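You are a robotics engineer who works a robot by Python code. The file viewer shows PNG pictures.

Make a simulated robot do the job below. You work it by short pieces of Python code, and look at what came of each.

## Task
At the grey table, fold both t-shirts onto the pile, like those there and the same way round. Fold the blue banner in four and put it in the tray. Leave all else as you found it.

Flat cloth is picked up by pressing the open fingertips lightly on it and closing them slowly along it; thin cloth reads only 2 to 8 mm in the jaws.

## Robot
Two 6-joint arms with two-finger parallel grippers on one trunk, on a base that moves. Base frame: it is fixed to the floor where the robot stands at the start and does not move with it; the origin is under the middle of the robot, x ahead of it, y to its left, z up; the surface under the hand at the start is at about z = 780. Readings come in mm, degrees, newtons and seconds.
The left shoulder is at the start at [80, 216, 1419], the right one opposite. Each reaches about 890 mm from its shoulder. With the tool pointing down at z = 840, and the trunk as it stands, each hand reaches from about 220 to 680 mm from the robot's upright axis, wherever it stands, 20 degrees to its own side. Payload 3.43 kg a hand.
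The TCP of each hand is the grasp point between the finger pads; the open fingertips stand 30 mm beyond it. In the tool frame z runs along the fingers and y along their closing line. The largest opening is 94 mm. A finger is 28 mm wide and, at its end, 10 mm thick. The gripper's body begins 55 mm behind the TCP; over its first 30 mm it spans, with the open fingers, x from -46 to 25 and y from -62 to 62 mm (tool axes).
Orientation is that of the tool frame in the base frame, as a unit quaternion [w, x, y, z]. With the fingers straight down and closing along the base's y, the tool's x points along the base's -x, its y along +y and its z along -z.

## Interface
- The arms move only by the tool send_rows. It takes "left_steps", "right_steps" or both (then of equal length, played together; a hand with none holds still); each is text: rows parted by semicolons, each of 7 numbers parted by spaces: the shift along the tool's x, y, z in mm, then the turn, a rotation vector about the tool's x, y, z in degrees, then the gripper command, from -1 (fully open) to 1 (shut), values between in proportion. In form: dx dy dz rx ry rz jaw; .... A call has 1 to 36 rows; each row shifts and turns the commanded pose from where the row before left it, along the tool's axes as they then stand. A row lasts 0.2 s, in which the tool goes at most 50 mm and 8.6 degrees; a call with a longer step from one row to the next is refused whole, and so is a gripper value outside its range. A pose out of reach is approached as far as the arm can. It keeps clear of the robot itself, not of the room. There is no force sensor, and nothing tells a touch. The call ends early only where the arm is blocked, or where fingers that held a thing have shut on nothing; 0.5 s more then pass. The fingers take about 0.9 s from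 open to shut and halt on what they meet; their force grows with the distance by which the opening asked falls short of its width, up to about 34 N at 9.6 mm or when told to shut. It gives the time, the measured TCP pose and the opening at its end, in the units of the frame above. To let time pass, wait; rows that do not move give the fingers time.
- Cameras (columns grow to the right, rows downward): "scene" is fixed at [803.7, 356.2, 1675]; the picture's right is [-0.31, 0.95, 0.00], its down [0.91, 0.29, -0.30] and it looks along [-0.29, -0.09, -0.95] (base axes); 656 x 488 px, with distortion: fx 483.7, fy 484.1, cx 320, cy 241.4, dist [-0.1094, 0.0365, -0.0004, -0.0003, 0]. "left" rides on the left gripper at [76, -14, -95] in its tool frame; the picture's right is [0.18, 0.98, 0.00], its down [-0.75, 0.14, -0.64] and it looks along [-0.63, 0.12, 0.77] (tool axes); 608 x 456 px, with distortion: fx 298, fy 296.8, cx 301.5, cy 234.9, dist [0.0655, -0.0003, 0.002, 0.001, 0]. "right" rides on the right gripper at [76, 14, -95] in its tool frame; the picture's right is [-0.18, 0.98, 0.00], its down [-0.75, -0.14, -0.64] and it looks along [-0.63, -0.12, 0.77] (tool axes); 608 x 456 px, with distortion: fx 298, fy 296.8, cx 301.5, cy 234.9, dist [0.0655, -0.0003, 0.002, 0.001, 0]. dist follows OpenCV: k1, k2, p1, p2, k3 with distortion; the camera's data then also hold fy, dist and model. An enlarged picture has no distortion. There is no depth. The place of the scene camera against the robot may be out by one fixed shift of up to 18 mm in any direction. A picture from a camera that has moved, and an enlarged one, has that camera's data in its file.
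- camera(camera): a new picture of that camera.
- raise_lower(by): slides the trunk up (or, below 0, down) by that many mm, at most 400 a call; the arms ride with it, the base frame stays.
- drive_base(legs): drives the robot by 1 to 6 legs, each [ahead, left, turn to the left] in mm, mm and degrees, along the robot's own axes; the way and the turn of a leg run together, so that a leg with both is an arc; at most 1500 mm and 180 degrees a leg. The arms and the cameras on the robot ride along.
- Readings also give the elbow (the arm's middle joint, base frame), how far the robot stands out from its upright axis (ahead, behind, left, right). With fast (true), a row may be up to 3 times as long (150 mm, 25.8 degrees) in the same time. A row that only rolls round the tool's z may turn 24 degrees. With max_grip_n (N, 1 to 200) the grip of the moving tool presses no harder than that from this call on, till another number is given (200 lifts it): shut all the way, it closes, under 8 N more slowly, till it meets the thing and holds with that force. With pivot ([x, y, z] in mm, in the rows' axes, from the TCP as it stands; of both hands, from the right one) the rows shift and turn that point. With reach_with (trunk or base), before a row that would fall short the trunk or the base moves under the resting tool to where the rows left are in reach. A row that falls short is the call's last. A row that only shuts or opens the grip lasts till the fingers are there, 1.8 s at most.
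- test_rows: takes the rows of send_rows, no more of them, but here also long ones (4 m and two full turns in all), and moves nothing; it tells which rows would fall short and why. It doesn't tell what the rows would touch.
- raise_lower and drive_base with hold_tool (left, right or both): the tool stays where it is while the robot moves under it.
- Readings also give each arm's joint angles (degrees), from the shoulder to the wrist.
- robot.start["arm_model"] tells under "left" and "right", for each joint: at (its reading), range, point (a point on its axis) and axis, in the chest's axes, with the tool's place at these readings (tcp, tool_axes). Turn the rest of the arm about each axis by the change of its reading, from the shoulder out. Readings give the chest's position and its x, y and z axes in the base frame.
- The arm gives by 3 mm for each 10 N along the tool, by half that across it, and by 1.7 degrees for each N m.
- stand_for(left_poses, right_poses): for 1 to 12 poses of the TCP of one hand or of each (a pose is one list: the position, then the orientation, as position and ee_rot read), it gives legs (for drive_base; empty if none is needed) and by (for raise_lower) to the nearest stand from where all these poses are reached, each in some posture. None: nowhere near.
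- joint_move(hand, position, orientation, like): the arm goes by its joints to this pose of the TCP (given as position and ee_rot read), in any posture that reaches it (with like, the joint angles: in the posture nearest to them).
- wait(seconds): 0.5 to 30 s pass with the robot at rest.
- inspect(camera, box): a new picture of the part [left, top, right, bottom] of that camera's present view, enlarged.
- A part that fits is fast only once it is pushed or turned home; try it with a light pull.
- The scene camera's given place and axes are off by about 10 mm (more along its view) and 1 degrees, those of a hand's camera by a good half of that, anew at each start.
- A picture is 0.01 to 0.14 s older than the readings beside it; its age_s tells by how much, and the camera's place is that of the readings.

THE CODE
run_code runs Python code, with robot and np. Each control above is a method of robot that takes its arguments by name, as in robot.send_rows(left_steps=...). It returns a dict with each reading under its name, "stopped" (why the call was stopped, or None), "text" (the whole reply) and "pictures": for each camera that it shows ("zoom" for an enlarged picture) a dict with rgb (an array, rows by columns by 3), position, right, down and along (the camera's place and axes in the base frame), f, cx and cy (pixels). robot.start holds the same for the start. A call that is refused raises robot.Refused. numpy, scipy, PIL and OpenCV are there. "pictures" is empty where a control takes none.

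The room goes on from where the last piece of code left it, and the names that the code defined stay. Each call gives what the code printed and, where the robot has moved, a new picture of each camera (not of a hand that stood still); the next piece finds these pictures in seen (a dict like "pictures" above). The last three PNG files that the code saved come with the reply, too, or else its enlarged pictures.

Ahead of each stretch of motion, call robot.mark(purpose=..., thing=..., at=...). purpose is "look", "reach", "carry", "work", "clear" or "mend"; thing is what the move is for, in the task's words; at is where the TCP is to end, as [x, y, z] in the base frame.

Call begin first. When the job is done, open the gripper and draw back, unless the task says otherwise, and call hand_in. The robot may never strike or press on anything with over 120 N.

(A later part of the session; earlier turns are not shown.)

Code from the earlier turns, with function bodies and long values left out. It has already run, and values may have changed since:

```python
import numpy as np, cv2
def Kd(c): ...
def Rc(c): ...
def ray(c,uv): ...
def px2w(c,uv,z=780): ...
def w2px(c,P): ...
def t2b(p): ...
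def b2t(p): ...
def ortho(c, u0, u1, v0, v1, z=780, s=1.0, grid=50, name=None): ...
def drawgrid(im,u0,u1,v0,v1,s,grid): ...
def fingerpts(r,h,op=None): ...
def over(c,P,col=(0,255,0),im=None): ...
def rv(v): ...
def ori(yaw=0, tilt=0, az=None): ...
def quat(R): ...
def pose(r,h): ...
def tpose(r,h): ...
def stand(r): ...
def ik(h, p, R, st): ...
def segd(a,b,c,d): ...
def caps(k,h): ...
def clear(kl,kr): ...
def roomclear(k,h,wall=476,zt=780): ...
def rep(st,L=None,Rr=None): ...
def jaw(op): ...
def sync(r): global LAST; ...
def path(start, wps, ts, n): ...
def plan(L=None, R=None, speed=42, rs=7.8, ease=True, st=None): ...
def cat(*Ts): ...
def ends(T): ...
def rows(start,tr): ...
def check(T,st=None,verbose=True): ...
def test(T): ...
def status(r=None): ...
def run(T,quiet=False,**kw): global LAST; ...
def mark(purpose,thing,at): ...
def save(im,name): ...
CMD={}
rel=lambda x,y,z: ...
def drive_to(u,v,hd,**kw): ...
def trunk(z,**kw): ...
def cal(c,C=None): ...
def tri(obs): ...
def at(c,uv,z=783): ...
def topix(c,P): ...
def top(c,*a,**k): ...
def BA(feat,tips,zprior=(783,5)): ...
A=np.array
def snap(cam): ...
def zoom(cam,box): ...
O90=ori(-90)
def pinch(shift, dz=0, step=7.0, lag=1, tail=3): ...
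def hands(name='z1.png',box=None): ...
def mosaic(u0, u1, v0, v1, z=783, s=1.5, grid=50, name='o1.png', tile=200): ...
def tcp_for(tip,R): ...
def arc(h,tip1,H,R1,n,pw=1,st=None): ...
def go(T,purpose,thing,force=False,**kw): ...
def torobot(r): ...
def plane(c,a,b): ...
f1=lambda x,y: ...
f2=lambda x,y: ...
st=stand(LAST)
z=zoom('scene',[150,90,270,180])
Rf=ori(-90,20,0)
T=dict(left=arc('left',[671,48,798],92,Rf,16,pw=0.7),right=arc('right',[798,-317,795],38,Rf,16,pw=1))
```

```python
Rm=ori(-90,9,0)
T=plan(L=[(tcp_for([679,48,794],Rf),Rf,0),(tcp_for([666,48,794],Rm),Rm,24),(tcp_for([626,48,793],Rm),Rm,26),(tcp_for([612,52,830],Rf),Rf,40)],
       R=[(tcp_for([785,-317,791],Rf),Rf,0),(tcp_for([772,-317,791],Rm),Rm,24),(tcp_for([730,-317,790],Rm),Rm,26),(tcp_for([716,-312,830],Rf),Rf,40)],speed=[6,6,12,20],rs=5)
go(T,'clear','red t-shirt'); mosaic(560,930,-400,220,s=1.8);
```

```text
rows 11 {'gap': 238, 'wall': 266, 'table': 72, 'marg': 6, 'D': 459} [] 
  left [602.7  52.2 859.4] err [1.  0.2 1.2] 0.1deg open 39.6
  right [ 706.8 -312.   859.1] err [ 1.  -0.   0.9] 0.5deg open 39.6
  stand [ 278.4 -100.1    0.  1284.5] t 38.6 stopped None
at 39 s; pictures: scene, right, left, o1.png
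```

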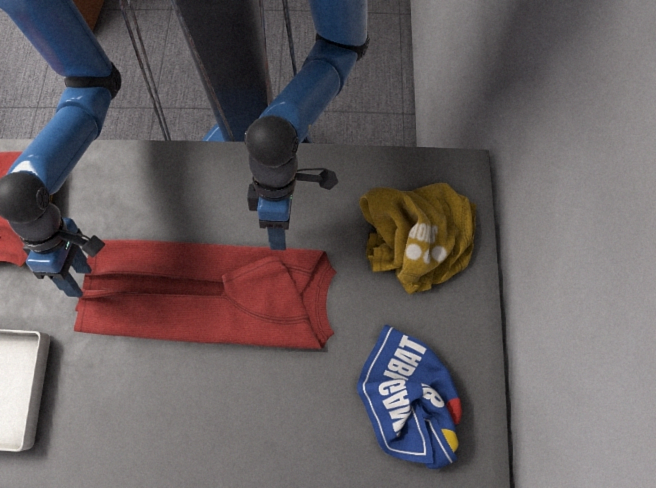

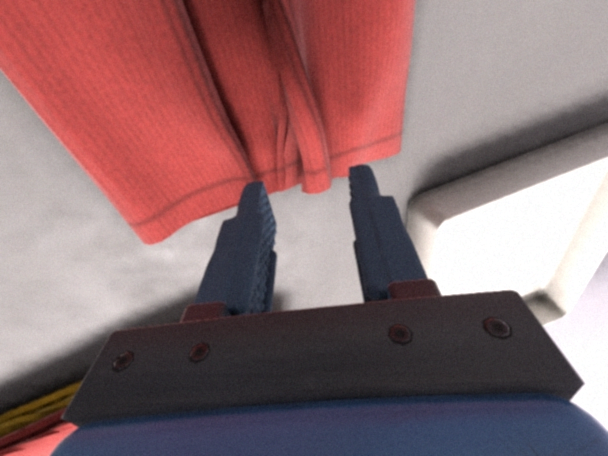

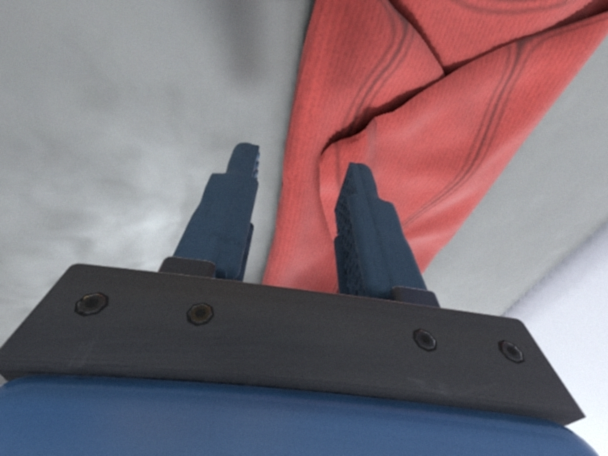

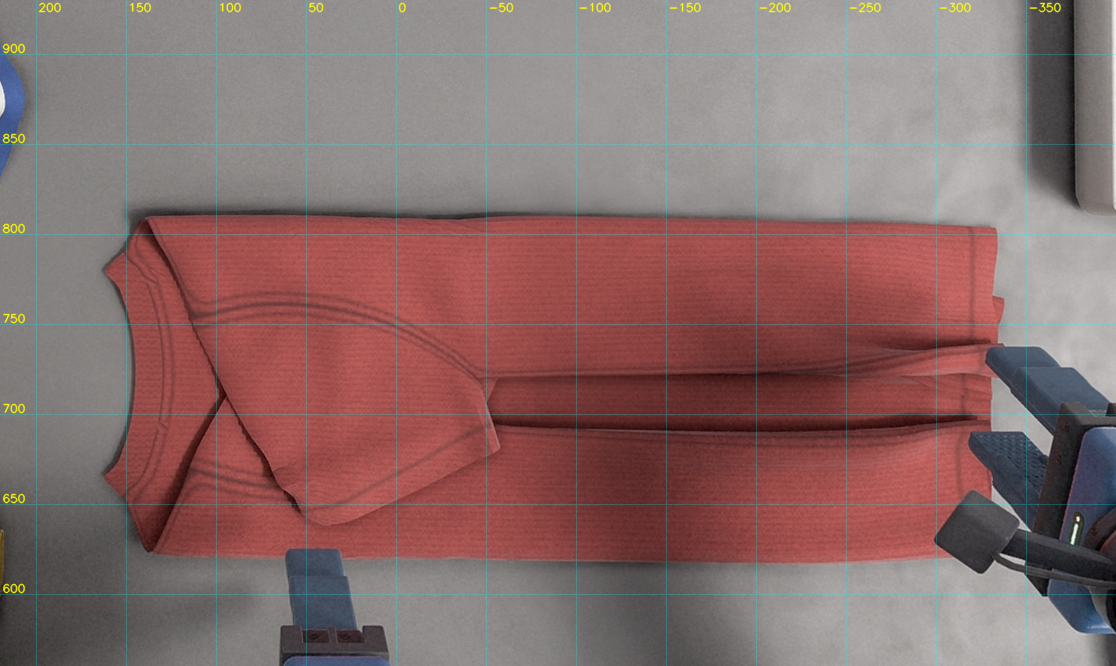

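```python
src11=r'''
def lean(yaw,a_u=0,a_v=0):
    # wrist leans towards +u by a_u and towards +v by a_v (degrees)
    return rv([-a_v,0,0])@rv([0,a_u,0])@ori(yaw)
def tip(t,R,op=None): return (tcp_for(t,R),R,op)
'''
open('u.py','a').write(src11); exec(src11)
print(lean(0,10,0)[:,2],lean(0,0,10)[:,2])
print('hem')
for st in ([265,-240,0,1400],[265,-240,0,1420],[255,-220,-10,1430],[245,-200,-20,1440],[265,-200,0,1380]):
    print(st,end=''); rep(st,tip([788,-315,783],lean(-180,0,-7))[:2],tip([637,-315,783],lean(0,-6,-7))[:2])
print('collar')
for st in ([265,20,0,1470],[265,20,0,1490],[230,20,0,1450],[245,30,-10,1490],[255,0,-10,1490],[265,-30,0,1490],[245,40,-20,1500]):
    print(st,end=''); rep(st,tip([793,118,786],lean(-178,6,10))[:2],tip([640,118,786],lean(0,-6,10))[:2])
print('pile')
for st in ([265,-240,0,1490],[245,-200,-20,1490],[255,-220,-10,1490],[230,-240,-20,1490]):
    print(st,end=''); rep(st,tip([650,-436,830],lean(-90,15,6))[:2],tip([650,-588,830],lean(90,15,-6))[:2])
    print(st,end=''); rep(st,tip([450,-436,1060],lean(-90,-25,6))[:2],tip([450,-588,1060],lean(90,-25,-6))[:2])
```

```text
[-0.17364818  0.         -0.98480775] [ 0.         -0.17364818 -0.98480775]
hem
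[265, -240, 0, 1400] l: ok D668 J[ -36   37   38   -6  -79 -143] Ez1134 room[445  80] r: ok D482 J[ 23 -10 103  -4 -84 -23] Ez1037 room[728  79] gap 18
[265, -240, 0, 1420] l: NO D679 J[ -36   41   26   -6  -72 -142] Ez1172 room[445  80] r: ok D498 J[ 23 -10  99  -4 -81 -23] Ez1057 room[728  79] gap 27
[255, -220, -10, 1430] l: ok D670 J[ -28   35   36   -6  -75 -141] Ez1155 room[443  80] r: ok D532 J[ 28  -3  91  -5 -80 -18] Ez1066 room[728  79] gap 26
[245, -200, -20, 1440] l: ok D661 J[ -19   30   42   -6  -77 -140] Ez1146 room[446  80] r: ok D568 J[ 33   4  80  -6 -77 -13] Ez1081 room[728  79] gap 26
[265, -200, 0, 1380] l: ok D677 J[ -39   44   29   -6  -78 -140] Ez1144 room[405  80] r: ok D458 J[ 15 -13 109  -5 -88 -16] Ez1018 room[728  79] gap 26
collar
[265, 20, 0, 1470] l: NO D660 J[  -9   26   43   11  -74 -173] Ez1162 room[185  79] r: ok D636 J[ 53  18  56  11 -79 -55] Ez1138 room[262  79] gap -1
[265, 20, 0, 1490] l: NO D674 J[  -9   30   32   12  -67 -174] Ez1195 room[185  79] r: ok D651 J[ 53  21  49  11 -74 -56] Ez1164 room[262  79] gap 19
[230, 20, 0, 1450] l: NO D672 J[  -9   34   34   11  -73 -174] Ez1170 room[185  79] r: ok D638 J[ 49  22  55  11 -80 -51] Ez1127 room[262  79] gap 3
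[245, 30, -10, 1490] l: NO D662 J[   1   25   42   11  -71 -174] Ez1176 room[193  79] r: ok D677 J[ 57  32  29  12 -65 -52] Ez1203 room[262  79] gap 7
[255, 0, -10, 1490] l: NO D652 J[   5   21   48   11  -74 -177] Ez1166 room[223  79] r: NO D689 J[ 60  40  13  13 -58 -57] Ez1238 room[262  79] gap -8
[265, -30, 0, 1490] l: NO D670 J[  -3   28   36   11  -70 -180] Ez1188 room[235  79] r: NO D679 J[ 56  33  26  12 -65 -61] Ez1208 room[262  79] gap 9
[245, 40, -20, 1500] l: NO D646 J[  12   18   51   11  -74 -174] Ez1166 room[206  79] r: NO D701 J[ 63  40  13  14 -57 -51] Ez1247 room[262  79] gap -3
pile
[265, -240, 0, 1490] l: NO D688 J[-47  45  13  17 -65 -52] Ez1259 room[445 117] r: ok D589 J[-23   8  74   1 -98 114] Ez1137 room[877 117] gap 71
[265, -240, 0, 1490] l: ok D446 J[ -89   10  111  -27 -112  -12] Ez1139 room[445 308] r: NO D268 J[ -88  -29  147  -29 -120  162] Ez1155 room[734 324] gap -91
[245, -200, -20, 1490] l: ok D663 J[-31  30  41  16 -77 -45] Ez1194 room[446 117] r: ok D661 J[ -1  29  42   0 -88 112] Ez1192 room[851 117] gap 71
[245, -200, -20, 1490] l: NO D448 J[ -76   10  111  -28 -115   -6] Ez1140 room[446 305] r: ok D302 J[ -40  -19  141  -26 -112  136] Ez1135 room[781 335] gap 19
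[255, -220, -10, 1490] l: ok D676 J[-39  36  30  16 -72 -47] Ez1218 room[443 117] r: ok D623 J[-12  17  61   0 -95 113] Ez1155 room[867 117] gap 71
[255, -220, -10, 1490] l: ok D449 J[ -83   10  111  -28 -114   -9] Ez1140 room[443 306] r: ok D278 J[ -62  -25  145  -28 -114  147] Ez1146 room[752 335] gap -20
[230, -240, -20, 1490] l: ok D648 J[-26  25  50  15 -81 -48] Ez1176 room[486 117] r: ok D662 J[  4  30  41  -1 -87 108] Ez1193 room[891 117] gap 71
[230, -240, -20, 1490] l: NO D413 J[ -75    4  119  -28 -116   -8] Ez1131 room[486 297] r: ok D286 J[ -30  -23  144  -24 -107  129] Ez1142 room[809 335] gap 41
at 39 s; pictures: none, as the robot has not moved
```

```python
src12=r'''
def restand(x,st,cur):
    Ra=rv([0,0,st[2]]); Rb=rv([0,0,cur[2]]); Q=Rb@Ra.T
    return (Q@(np.array(x[0])-[st[0],st[1],st[3]])+[cur[0],cur[1],cur[3]],Q@x[1],x[2] if len(x)>2 and x[2] is not None else 40)
def vtest(st,L,R):
    cur=stand(LAST); kw={}
    for h,w in(('left',L),('right',R)):
        kw[h+'_steps']=rows(CMD[h],[restand(x,st,cur) for x in w])
    r=robot.test_rows(**kw); return r['text']
'''
open('u.py','a').write(src12); exec(src12)
for st,yl,a in [([265,30,0,1490],0,6),([265,30,0,1490],0,3),([265,30,0,1490],0,0),([265,30,0,1460],0,6),([265,30,0,1430],0,6),([265,30,0,1430],0,0)]:
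    L=tip([793,118,786],lean(yl,a,10),45); Rr=tip([640,118,786],lean(0,-a,10),45)
    print(st,a,end=''); rep(st,L[:2],Rr[:2])
    print('   ',vtest(st,[(A([700,300,900]),ori(-20),45),L,L],[(A([560,-100,900]),ori(0),45),(A([560,0,850]),ori(0),45),Rr])[:400])
```

```text
[265, 30, 0, 1490] 6 l: ok D675 J[-10  31  31  12 -67   5] Ez1198 room[175  79] r: ok D645 J[ 52  19  51  11 -75 -55] Ez1159 room[262  79] gap 21
    every row is in reach
[265, 30, 0, 1490] 3 l: ok D666 J[-11  26  39  11 -67   6] Ez1182 room[175  79] r: ok D650 J[ 51  20  49   9 -75 -53] Ez1163 room[262  79] gap -2
    every row is in reach
[265, 30, 0, 1490] 0 l: ok D657 J[-11  23  45  11 -66   7] Ez1171 room[175  79] r: ok D655 J[ 49  22  46   7 -76 -51] Ez1169 room[262  79] gap -20
    right hand would fall short: row 3 (row 3: the arm would meet the other arm; short by 29.0 mm and 2.0 degrees; no clear posture reaches the last pose from here; it does with the base 71.0 mm ahead and 71.0 to the left; it does with the tool turned by [14.0, 4.0, 0.0] degrees about the base axes; with reach_with the robot looks for a place from which the rows are in reach)
[265, 30, 0, 1460] 6 l: ok D654 J[-10  26  46  11 -76   7] Ez1149 room[175  79] r: ok D624 J[ 52  16  61  11 -82 -53] Ez1122 room[262  79] gap -8
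    right hand would fall short: row 3 (row 3: the arm would meet the other arm; short by 20.0 mm and 2.0 degrees; no clear posture reaches the last pose from here; it does with the base 71.0 mm ahead and 71.0 to the left; it does with the tool turned by [7.0, 13.0, -1.0] degrees about the base axes; with reach_with the robot looks for a place from which the rows are in reach)
[265, 30, 0, 1430] 6 l: ok D634 J[-10  23  57  11 -84   8] Ez1111 room[175  79] r: ok D603 J[ 52  14  69  11 -88 -52] Ez1088 room[262  79] gap -28
    right hand would fall short: row 3 (row 3: the arm would meet the other arm; short by 39.0 mm and 3.0 degrees; the last pose is in reach with the trunk moved by 100.0 mm; with reach_with the robot looks for a place from which the rows are in reach)
[265, 30, 0, 1430] 0 l: ok D615 J[-11  18  64  10 -81   9] Ez1097 room[175  79] r: ok D613 J[ 49  17  65   6 -90 -50] Ez1095 room[262  79] gap -50
    right hand would fall short: row 3 (row 3: the arm would meet the other arm; short by 45.0 mm and 2.0 degrees; the last pose is in reach with the trunk moved by 100.0 mm; with reach_with the robot looks for a place from which the rows are in reach)
at 39 s; pictures: scene
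```

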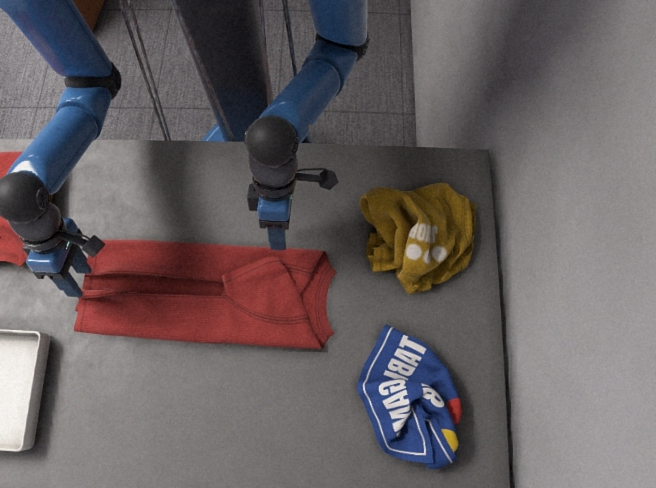

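```python
stH=[258,-208,-25,1490]
RL=lean(0,3,-7); RR=lean(0,-4,-7)
rep(stH,tip([786,-315,783],RL)[:2],tip([639,-315,783],RR)[:2])
for s in np.linspace(0,1,5):
    a=A([278,-100,0,1490.]); rep(a+(A(stH)-a)*s,CMD['left'],CMD['right'])
```

```text
l: ok D675 J[-13  31  32  -4 -69  40] Ez1197 room[467  80] r: ok D617 J[ 39  10  64  -6 -68 -12] Ez1140 room[728  79] gap 15
 l: ok D477 J[-20 -25 104  -8 -61 -67] Ez1146 room[264 111] r: ok D520 J[  1 -11  94   0 -63 -91] Ez1127 room[690 111] gap 238
 l: ok D467 J[ -3 -29 107  -4 -58 -79] Ez1155 room[318 111] r: ok D537 J[ 13  -6  89   3 -63 -98] Ez1126 room[690 111] gap 238
 l: ok D461 J[ 18 -32 108   2 -56 -96] Ez1163 room[326 111] r: ok D558 J[  24   -1   83    4  -63 -103] Ez1127 room[690 111] gap 238
 l: ok D460 J[  42  -33  108    9  -58 -117] Ez1165 room[326 111] r: ok D580 J[  34    5   77    6  -63 -107] Ez1133 room[690 111] gap 224
 l: ok D463 J[  67  -31  107   15  -62 -137] Ez1159 room[326 111] r: ok D605 J[  43   12   68    7  -61 -110] Ez1143 room[690 111] gap 149
at 39 s; pictures: none, as the robot has not moved
```

```python
mark('reach','red t-shirt',[786,-315,812])
trunk(1486); drive_to(258,-214,-25)
P5={c:snap(c) for c in('scene','left','right')}
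mosaic(560,930,-400,220,s=1.8)
top(P5['right'],380,760,-720,-380,z=815,s=2,name='o2.png');
```

```text
left [ 601.6   52.5 1060.5] err [0. 0. 0.] 0.0deg open 39.6
  right [ 705.3 -312.  1060.2] err [0. 0. 0.] 0.0deg open 39.6
  stand [ 277.4  -99.8    0.  1485.6] t 41.6 stopped None
  left [ 617.8 -209.  1060.6] err [0. 0. 0.] 0.0deg open 39.6
  right [ 559.3 -583.6 1061.4] err [0. 0. 0.] 0.0deg open 39.6
  stand [ 259.9 -210.3  -24.8 1485.6] t 43.5 stopped None
at 44 s; pictures: scene, right, left, o1.png, o2.png
```

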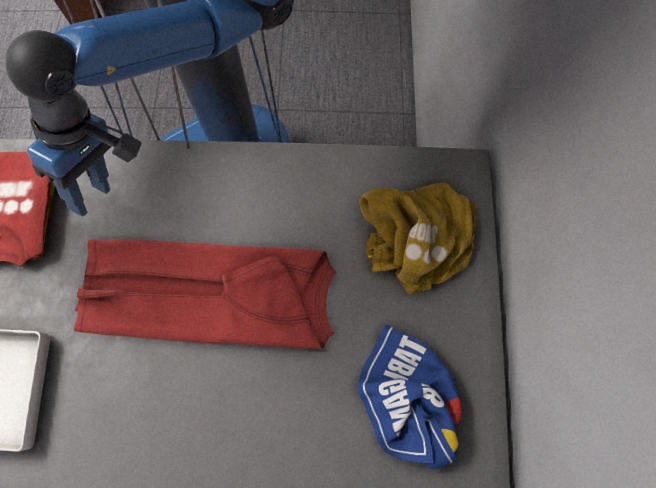

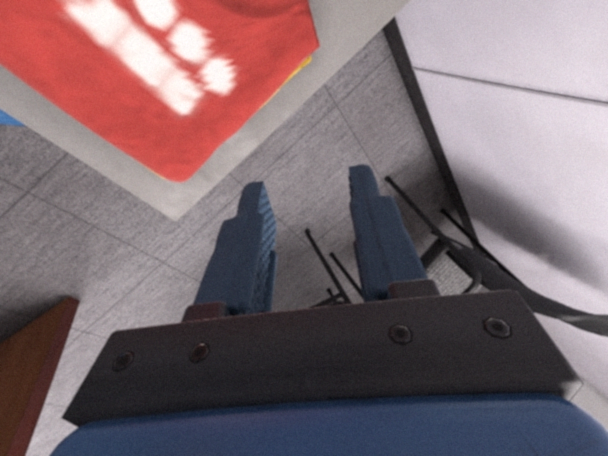

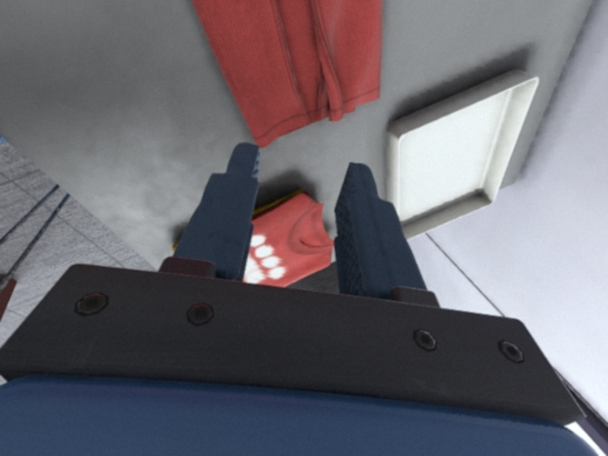

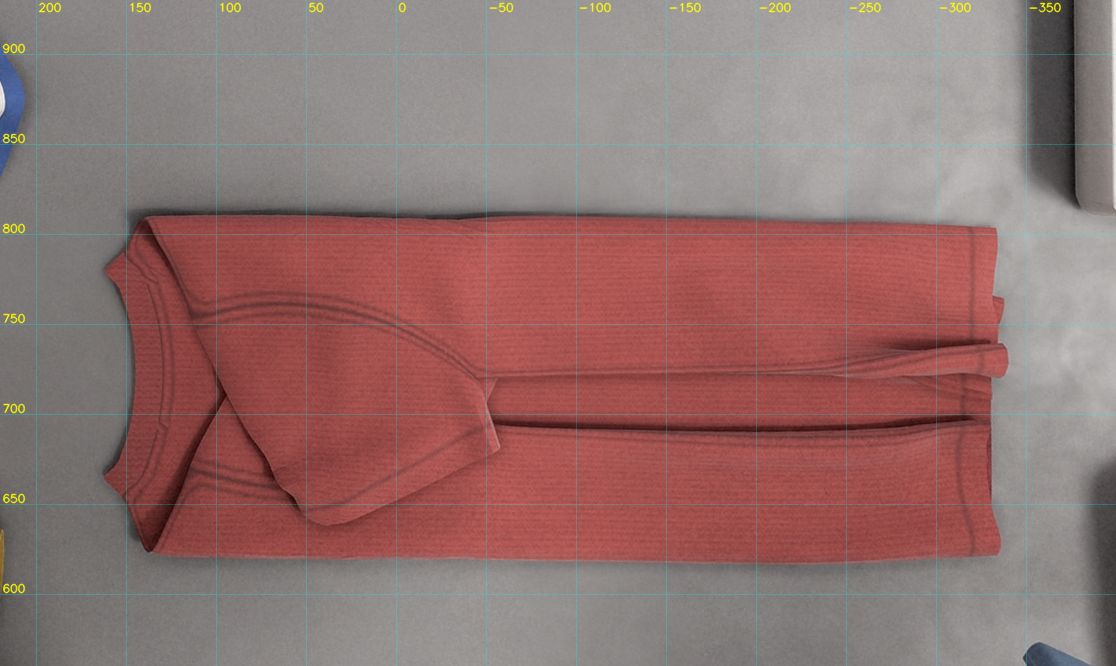

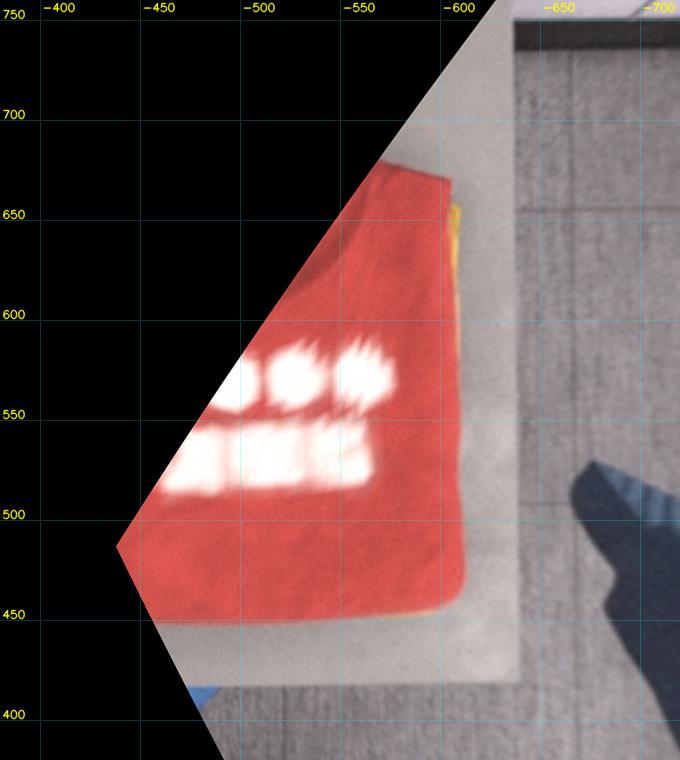

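```python
z=zoom('scene',[100,90,220,180]); save((255*(z['rgb']/255.)**0.6).astype(np.uint8),'z1.png')
st=stand(LAST); p=at(P5['scene'],(188.5,147),780); print(p, rv([0,0,-st[2]])@(p-[st[0],st[1],0]))
ZT=zoom('left',[360,50,560,250]); save(ZT,'z2.png')
top(P5['left'],740,1120,-700,-330,z=815,s=1.6,name='o2.png');
```

```text
[ 410.1 -157.5  780. ] [114.3084192 110.8704484 780.       ]
at 44 s; pictures: z1.png, z2.png, o2.png
```

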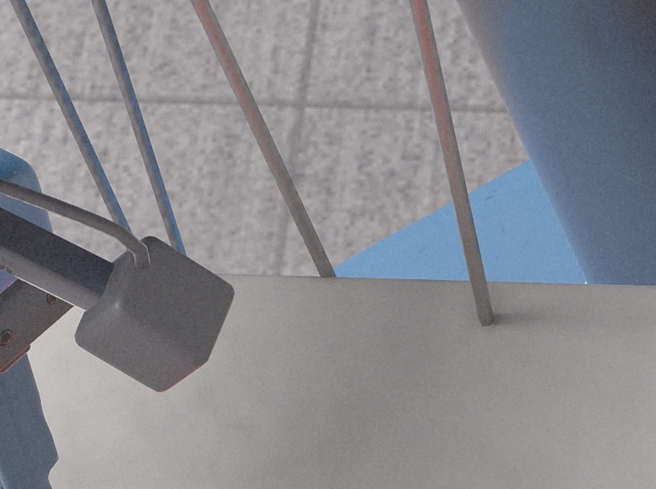

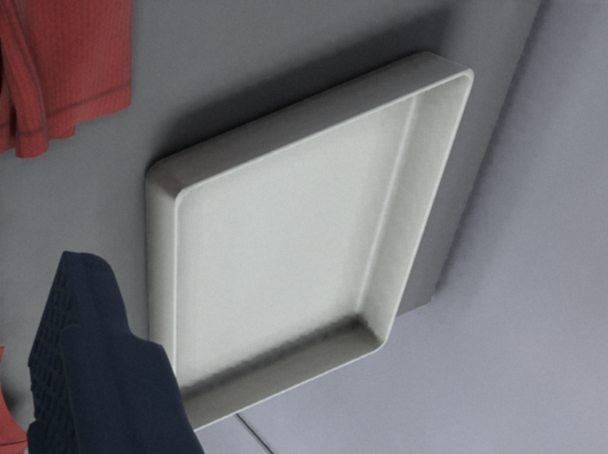

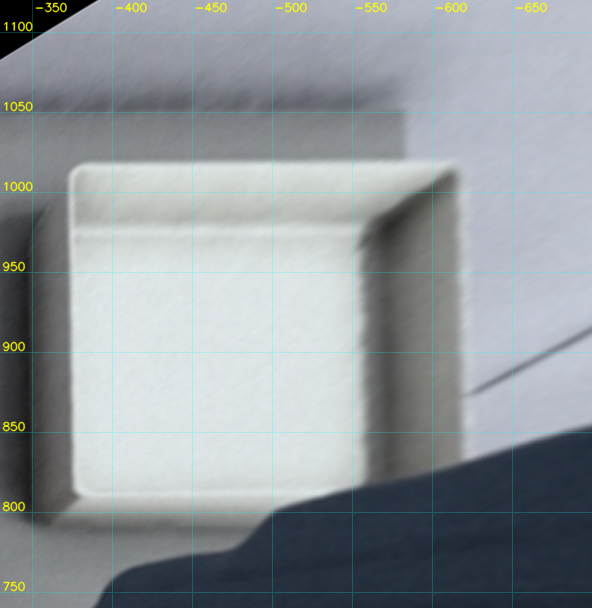

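```python
src13=r'''
def basecheck(u,v,hd):
    Q=rv([0,0,hd])[:2,:2]; o=np.array([u,v])
    stays=np.array([[111,33],[115,111],[60,-160]])@Q.T+o
    outl=np.array([[230,-150],[230,150],[190,245],[190,-245],[110,285],[110,-285],[-330,60],[-330,-60],[-100,220],[-100,-220]])@Q.T+o
    from scipy.spatial import ConvexHull
    H=ConvexHull(outl).equations
    legs=np.array([[415,-565],[475,-565],[415,375],[475,375]])
    dl=(legs@H[:,:2].T+H[:,2]).max(1).min()
    sh=np.array([[80,216],[80,-216]])@Q.T+o
    return dict(stay=round(393-3-stays[:,0].max()),leg=round(dl),wall=round(min(476-outl[:,1].max(),476-100-sh[:,1].max())))
def drive_to(u,v,hd,**kw):
    st=stand(LAST)
    for s in (1,):
        b=basecheck(u,v,hd); print(b); assert b['stay']>=0 and b['leg']>20 and b['wall']>20
    th=np.radians(hd-st[2]); d=(rv([0,0,-st[2]])@np.array([u-st[0],v-st[1],0]))
    d=rv([0,0,-np.degrees(th)/2])@d/(np.sinc(th/2/np.pi))
    r=robot.drive_base(legs=[[float(d[0]),float(d[1]),float(np.degrees(th))]],**kw); sync(r); status(r); return r
'''
open('u.py','a').write(src13); exec(src13)
mark('mend','grey table',CMD['left'][0]+[-22,-20,0])
drive_to(237,-230,-25)
RL=lean(0,3,-7); RR=lean(0,-4,-7)
T=plan(L=[tip([770,-280,880],lean(-12,3,-3),46),tip([786,-315,800],RL,46)],R=[tip([615,-370,890],lean(-12,-8,-7),46),tip([639,-315,800],RR,46)],speed=[42,28])
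go(T,'reach','red t-shirt')
P6={c:snap(c) for c in('scene','left','right')}
a=top(P6['left'],720,880,-400,-240,z=784,s=3,grid=20); b=top(P6['right'],570,730,-400,-240,z=784,s=3,grid=20); save(np.hstack([a,b]),'o1.png')
```

```text
{'stay': 2, 'leg': 98, 'wall': 444}
  left [ 591.2 -235.4 1061.9] err [0. 0. 0.] 0.0deg open 39.6
  right [ 531.1 -609.7 1060.8] err [0. 0. 0.] 0.0deg open 39.6
  stand [ 231.7 -237.1  -25.  1485.6] t 45.0 stopped None
rows 18 {'gap': 15, 'wall': 436, 'table': 96, 'marg': 8, 'D': 663} [] 
  left [ 789.1 -317.2  828.2] err [ 1.5  1.5 -1.5] 0.2deg open 45.8
  right [ 638.8 -317.1  828.5] err [ 1.9  1.6 -1.2] 0.3deg open 45.8
  stand [ 235.  -234.2  -25.  1485.6] t 49.1 stopped None
at 49 s; pictures: scene, right, left, o1.png
```

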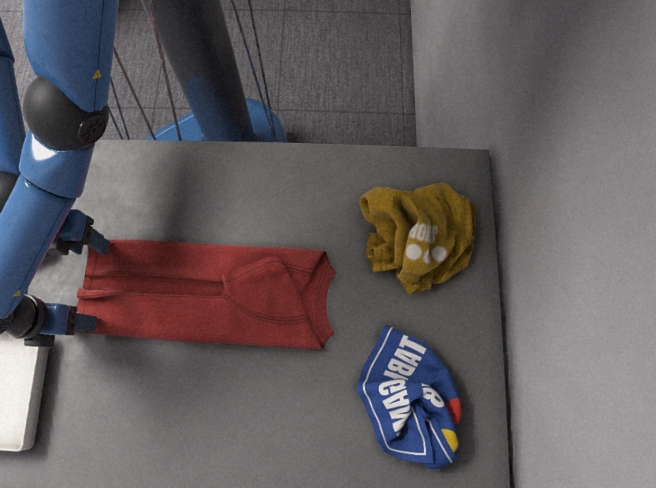

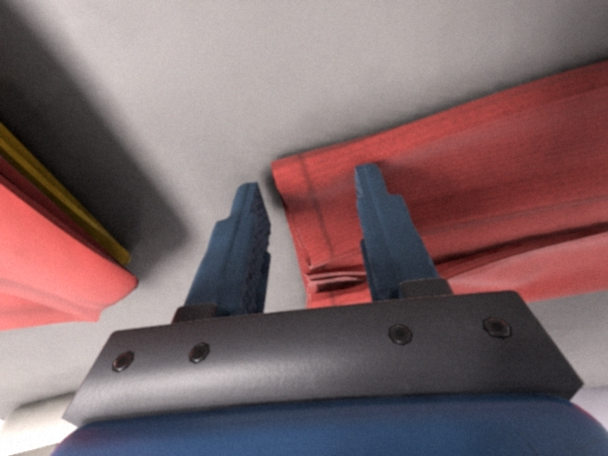

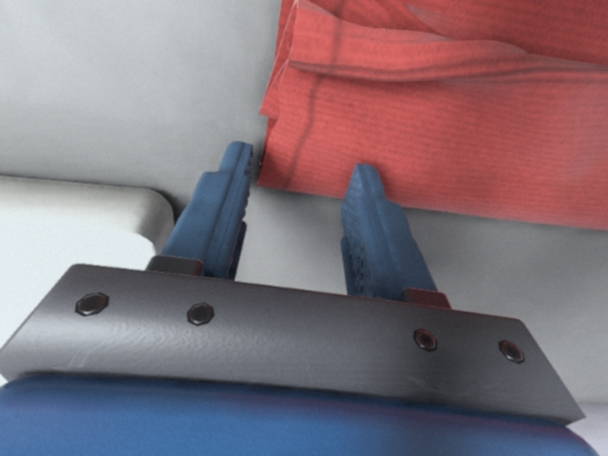

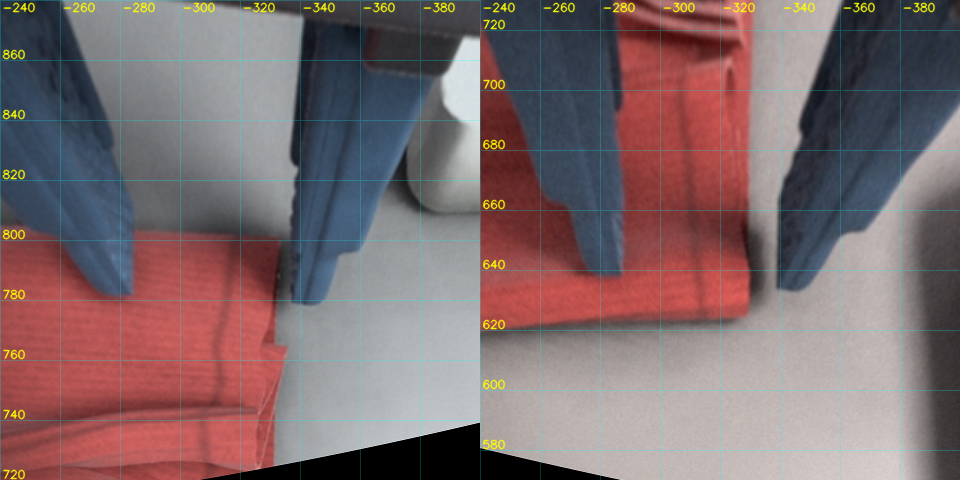

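```python
T=plan(L=[tip([783,-314,782.3],RL,46)],R=[tip([637,-313,782.3],RR,46)],speed=5)
go(T,'reach','red t-shirt')
mark('work','red t-shirt',[783,-296,812])
r=run(pinch(dict(left=[0,20,0],right=[0,20,0]),lag=-0.3,dz=0.7)); hands(); mosaic(560,930,-400,220,s=1.5,name='o2.png');
```

```text
rows 4 {'gap': 14, 'wall': 493, 'table': 79, 'marg': 32, 'D': 672} [] 
  left [ 787.  -316.2  814.3] err [2.4 1.4 2.3] 0.2deg open 45.4
  right [ 637.  -315.1  814.4] err [2.1 1.5 2.4] 0.4deg open 45.8
  stand [ 232.6 -233.4  -25.  1485.9] t 50.2 stopped None
  left [ 786.3 -296.4  812.4] err [ 1.7  1.3 -0.3] 0.2deg open 3.6
  right [ 637.3 -295.2  813.4] err [2.4 1.4 0.7] 0.3deg open 6.8
  stand [ 234.7 -234.4  -25.  1485.6] t 52.3 stopped None
at 52 s; pictures: scene, right, left, z1.png, o2.png
```

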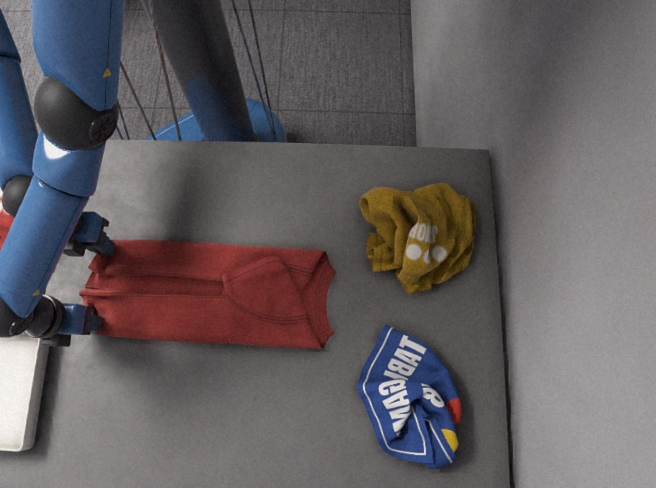

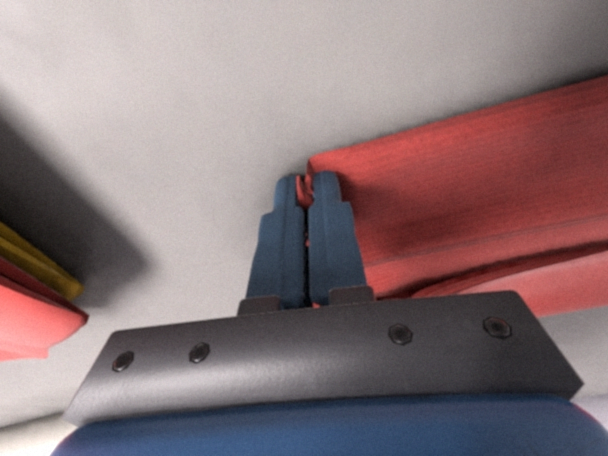

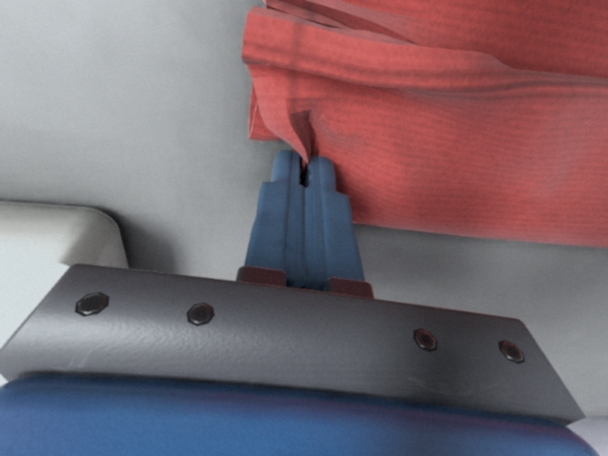

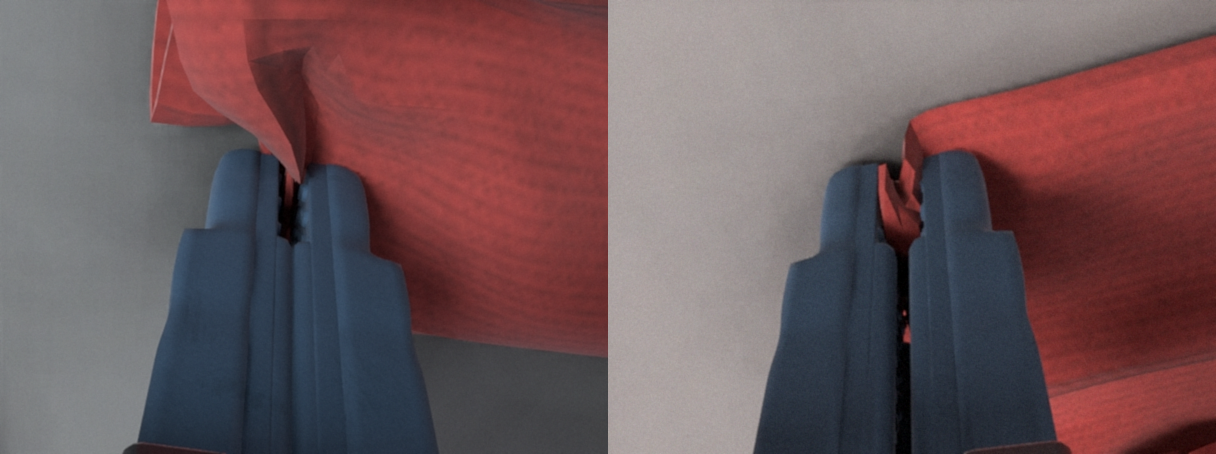

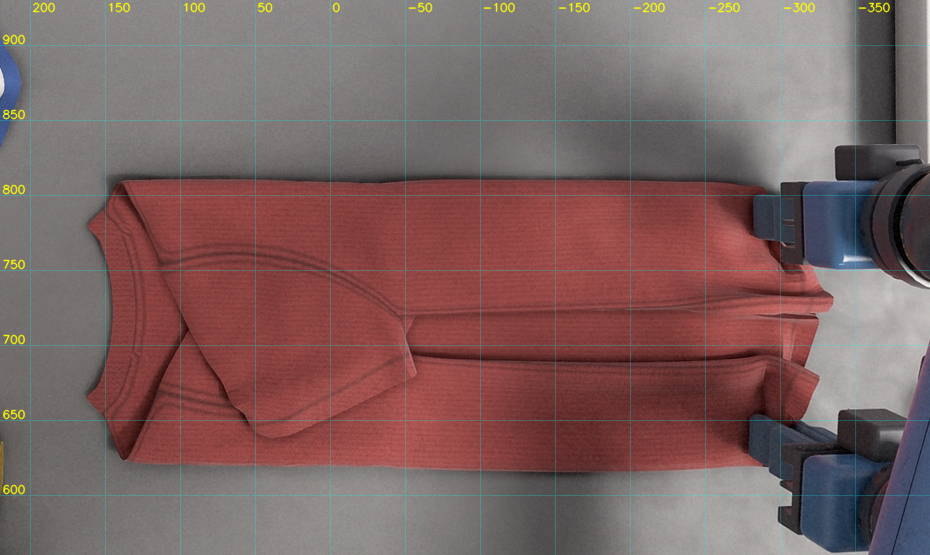

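```python
RLa=lean(0,6,18); RRa=lean(0,-12,-14)
La=tip([785,-97,960],RLa); Ra=tip([638,-97,960],RRa)
T=plan(L=[tip([784,-200,875],lean(0,4,6)),La],R=[tip([637,-200,875],lean(0,-8,-10)),Ra],speed=26)
check(T); test(T)
stC=A([262,28,0,1486.]); a=stand(LAST)
for s in np.linspace(0,1,5): 
    x=a+(stC-a)*s; print(basecheck(*x[:3]),end=''); rep(x,La[:2],Ra[:2])
rep(stC,tip([792,103,792],lean(0,5,22))[:2],tip([640,103,792],lean(0,-5,12))[:2])
rep(stC,tip([792,120,784],lean(0,5,9))[:2],tip([640,120,784],lean(0,-5,9))[:2])
```

```text
rows 11 {'gap': -6, 'wall': 451, 'table': 96, 'marg': 3, 'D': 642} [] 
right hand would fall short: row 7, 8, 9, 10, 11 (row 7: the arm would meet the robot's body; short by 9.0 mm and 0.0 degrees; no clear posture reaches the last pose from here; it does with the base 0.0 mm ahead and 200.0 to the left; with reach_with the robot looks for a place from which the rows are in reach)
{'stay': 4, 'leg': 96, 'wall': 448} l: ok D513 J[  32   10   95   18 -112   -2] Ez1135 room[451 243] r: ok D572 J[ 65  21  79  -3 -82 -41] Ez1162 room[525 246] gap -6
{'stay': 4, 'leg': 123, 'wall': 366} l: ok D522 J[  14   11   93   19 -108    9] Ez1138 room[411 243] r: ok D518 J[ 55  11  94  -4 -87 -38] Ez1137 room[525 246] gap 23
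{'stay': 5, 'leg': 184, 'wall': 286} l: ok D544 J[  -2   16   87   19 -104   18] Ez1147 room[331 243] r: ok D468 J[ 42   1 106  -6 -90 -32] Ez1124 room[525 246] gap 52
{'stay': 8, 'leg': 135, 'wall': 208} l: ok D577 J[-17  22  77  19 -98  25] Ez1165 room[253 243] r: ok D425 J[ 27  -8 116  -8 -91 -24] Ez1122 room[525 246] gap 56
{'stay': 13, 'leg': 75, 'wall': 132} l: ok D619 J[-30  31  63  19 -90  30] Ez1196 room[177 243] r: ok D393 J[  8 -16 123 -12 -92 -12] Ez1128 room[525 246] gap 56
 l: ok D672 J[ -6  29  34  24 -68  -5] Ez1187 room[177  69] r: ok D639 J[ 51  18  54  12 -79 -53] Ez1153 room[273  83] gap 14
 l: ok D671 J[-10  29  35  11 -68   6] Ez1188 room[177  78] r: ok D646 J[ 51  19  51  10 -74 -54] Ez1157 room[262  78] gap 10
at 52 s; pictures: scene
```

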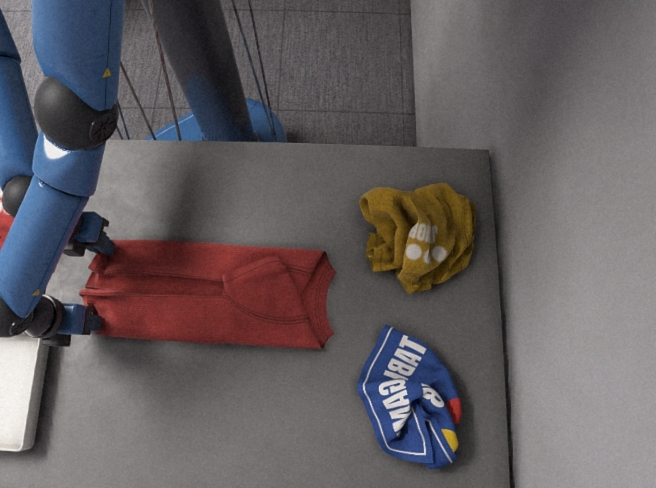

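```python
RLa=lean(0,5,12); RRa=lean(0,-9,-20)
La=tip([785,-160,905],RLa); Ra=tip([638,-160,905],RRa)
T=plan(L=[tip([784,-245,830],lean(0,4,0)),La],R=[tip([637,-245,830],lean(0,-6,-13)),Ra],speed=24)
for s in np.linspace(0,1,3): 
    x=a+(stC-a)*s; rep(x,La[:2],Ra[:2])
go(T,'work','red t-shirt')
```

```text
l: ok D540 J[  20    8   89   13 -101    7] Ez1132 room[494 196] r: ok D575 J[ 55  14  78 -13 -75 -30] Ez1144 room[601 184] gap 43
 l: ok D593 J[-12  20  72  13 -92  25] Ez1158 room[331 196] r: ok D493 J[ 28  -4 100 -17 -83 -17] Ez1122 room[601 184] gap 48
 l: NO D682 J[-37  49  22  14 -68  32] Ez1275 room[177 196] r: ok D449 J[-11 -15 111 -21 -91   8] Ez1126 room[598 184] gap 48
rows 8 {'gap': 15, 'wall': 494, 'table': 93, 'marg': 14, 'D': 644} [] 
  left [ 789.3 -152.6  932.6] err [ 1.7  1.2 -1.6] 0.2deg open 2.3
  right [ 636.1 -168.5  931.8] err [ 2.8  1.6 -1. ] 0.5deg open 6.6
  stand [ 235.6 -234.3  -25.  1485.6] t 54.5 stopped None
at 55 s; pictures: scene, right, left
```

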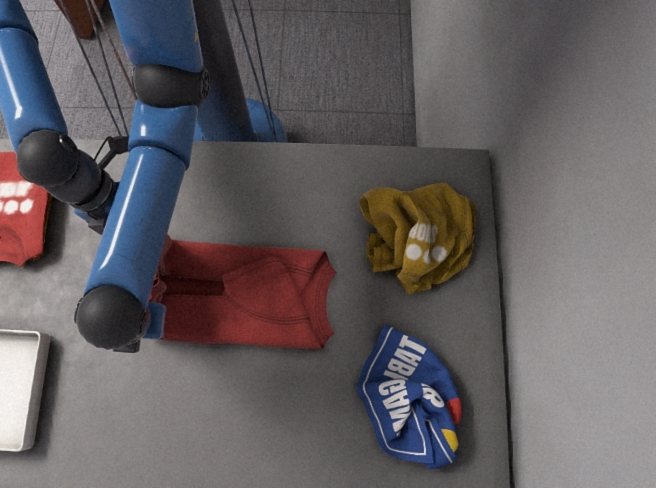

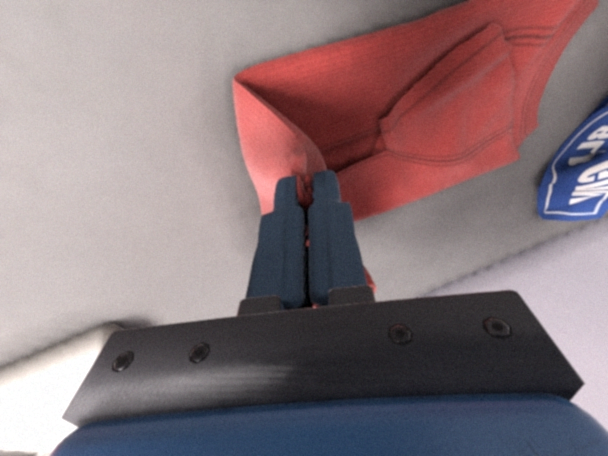

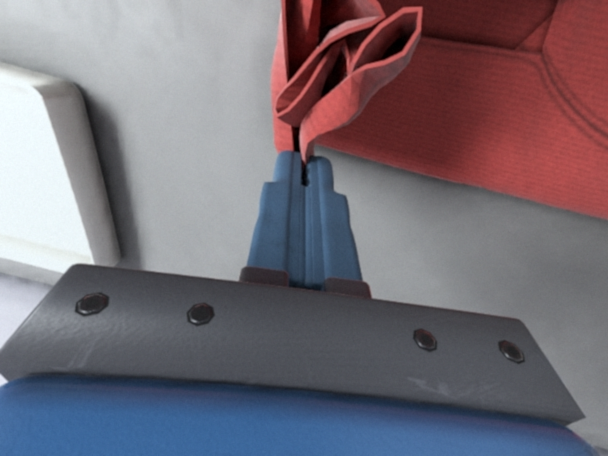

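```python
stC=A([266,14,0,1486.]); rep(stC,CMD['left'],CMD['right'])
Lp=tip([793,120,784],lean(0,5,9),45); Rp=tip([640,120,784],lean(0,-6,9),45); rep(stC,Lp[:2],Rp[:2])
print(vtest(stC,[(A([785,0,950]),lean(0,5,20),45),Lp,Lp],[(A([630,-50,930]),lean(0,-9,-10),45),(A([630,50,860]),lean(0,-9,0),45),Rp])[:400])
```

```text
l: ok D672 J[-37  42  34  13 -74  33] Ez1244 room[191 196] r: ok D445 J[ -8 -16 112 -21 -90   6] Ez1127 room[601 184] gap 48
 l: ok D668 J[ -9  28  38  10 -69   4] Ez1182 room[191  78] r: ok D650 J[ 53  21  49  11 -73 -56] Ez1161 room[262  78] gap 9
every row is in reach
at 58 s; pictures: scene
```

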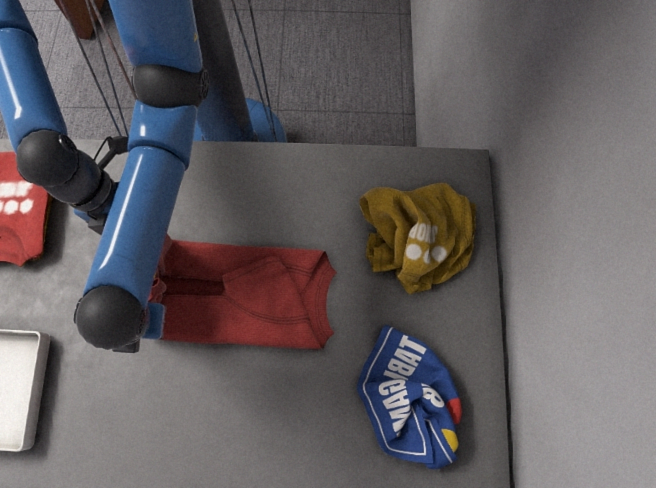

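```python
src14=r'''
def legs_to(pts):
    st=stand(LAST)[:3]; legs=[]; worst=dict(stay=1e3,leg=1e3,wall=1e3)
    for q in pts:
        q=np.array(q,float); th=np.radians(q[2]-st[2]); d=(rv([0,0,-st[2]])@np.array([q[0]-st[0],q[1]-st[1],0]))
        d=rv([0,0,-np.degrees(th)/2])@d/(np.sinc(th/2/np.pi)); legs.append([float(d[0]),float(d[1]),float(np.degrees(th))])
        for s in np.linspace(.2,1,5):
            e=rv([0,0,st[2]+np.degrees(th)*s/2])@d*s*np.sinc(th*s/2/np.pi); b=basecheck(st[0]+e[0],st[1]+e[1],st[2]+np.degrees(th)*s)
            for k_ in b: worst[k_]=min(worst[k_],b[k_])
        st=q
    return legs,worst
def drive(pts,**kw):
    legs,b=legs_to(pts); print(b); assert b['stay']>=0 and b['leg']>20 and b['wall']>20
    r=robot.drive_base(legs=legs,**kw); sync(r); status(r); return r
'''
open('u.py','a').write(src14); exec(src14)
mark('work','red t-shirt',CMD['left'][0])
drive([[244,-110,-12.5],[266,14,0]],hold_tool='both')
```

```text
{'stay': 2, 'leg': 85, 'wall': 146}
  left [ 789.7 -154.   932.8] err [0. 0. 0.] 0.0deg open 2.3
  right [ 636.7 -169.9  931.8] err [0. 0. 0.] 0.0deg open 6.6
  stand [ 267.    14.7   -0.4 1485.6] t 64.8 stopped None
at 65 s; pictures: scene
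```

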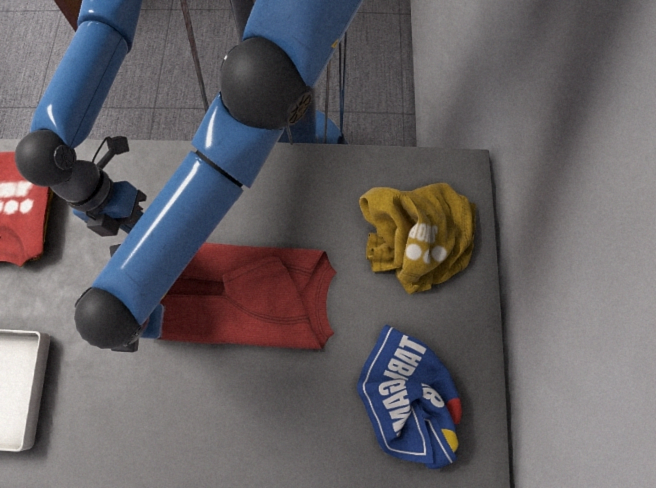

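```python
RLe=lean(0,4,24); RRe=lean(0,-6,14)
T=plan(L=[tip([790,-85,950],lean(0,6,22)),tip([792,20,878],lean(0,6,28)),tip([794,101,800],RLe)],
       R=[tip([639,-85,950],lean(0,-12,-12)),tip([639,20,878],lean(0,-12,0)),tip([640,101,800],RRe)],speed=[26,26,22])
go(T,'work','red t-shirt'); mosaic(560,900,-160,220,s=2.2); hands();
```

```text
rows 14 {'gap': 1, 'wall': 191, 'table': 74, 'marg': 24, 'D': 661} [] 
  left [795.4 112.9 827.7] err [-0.7 -0.2  0.4] 0.3deg open 2.2
  right [636.8 107.9 829.2] err [-0.1 -0.3  0.3] 0.2deg open 6.2
  stand [ 266.3   13.8   -0.4 1485.6] t 68.2 stopped None
at 68 s; pictures: scene, right, left, o1.png, z1.png
```

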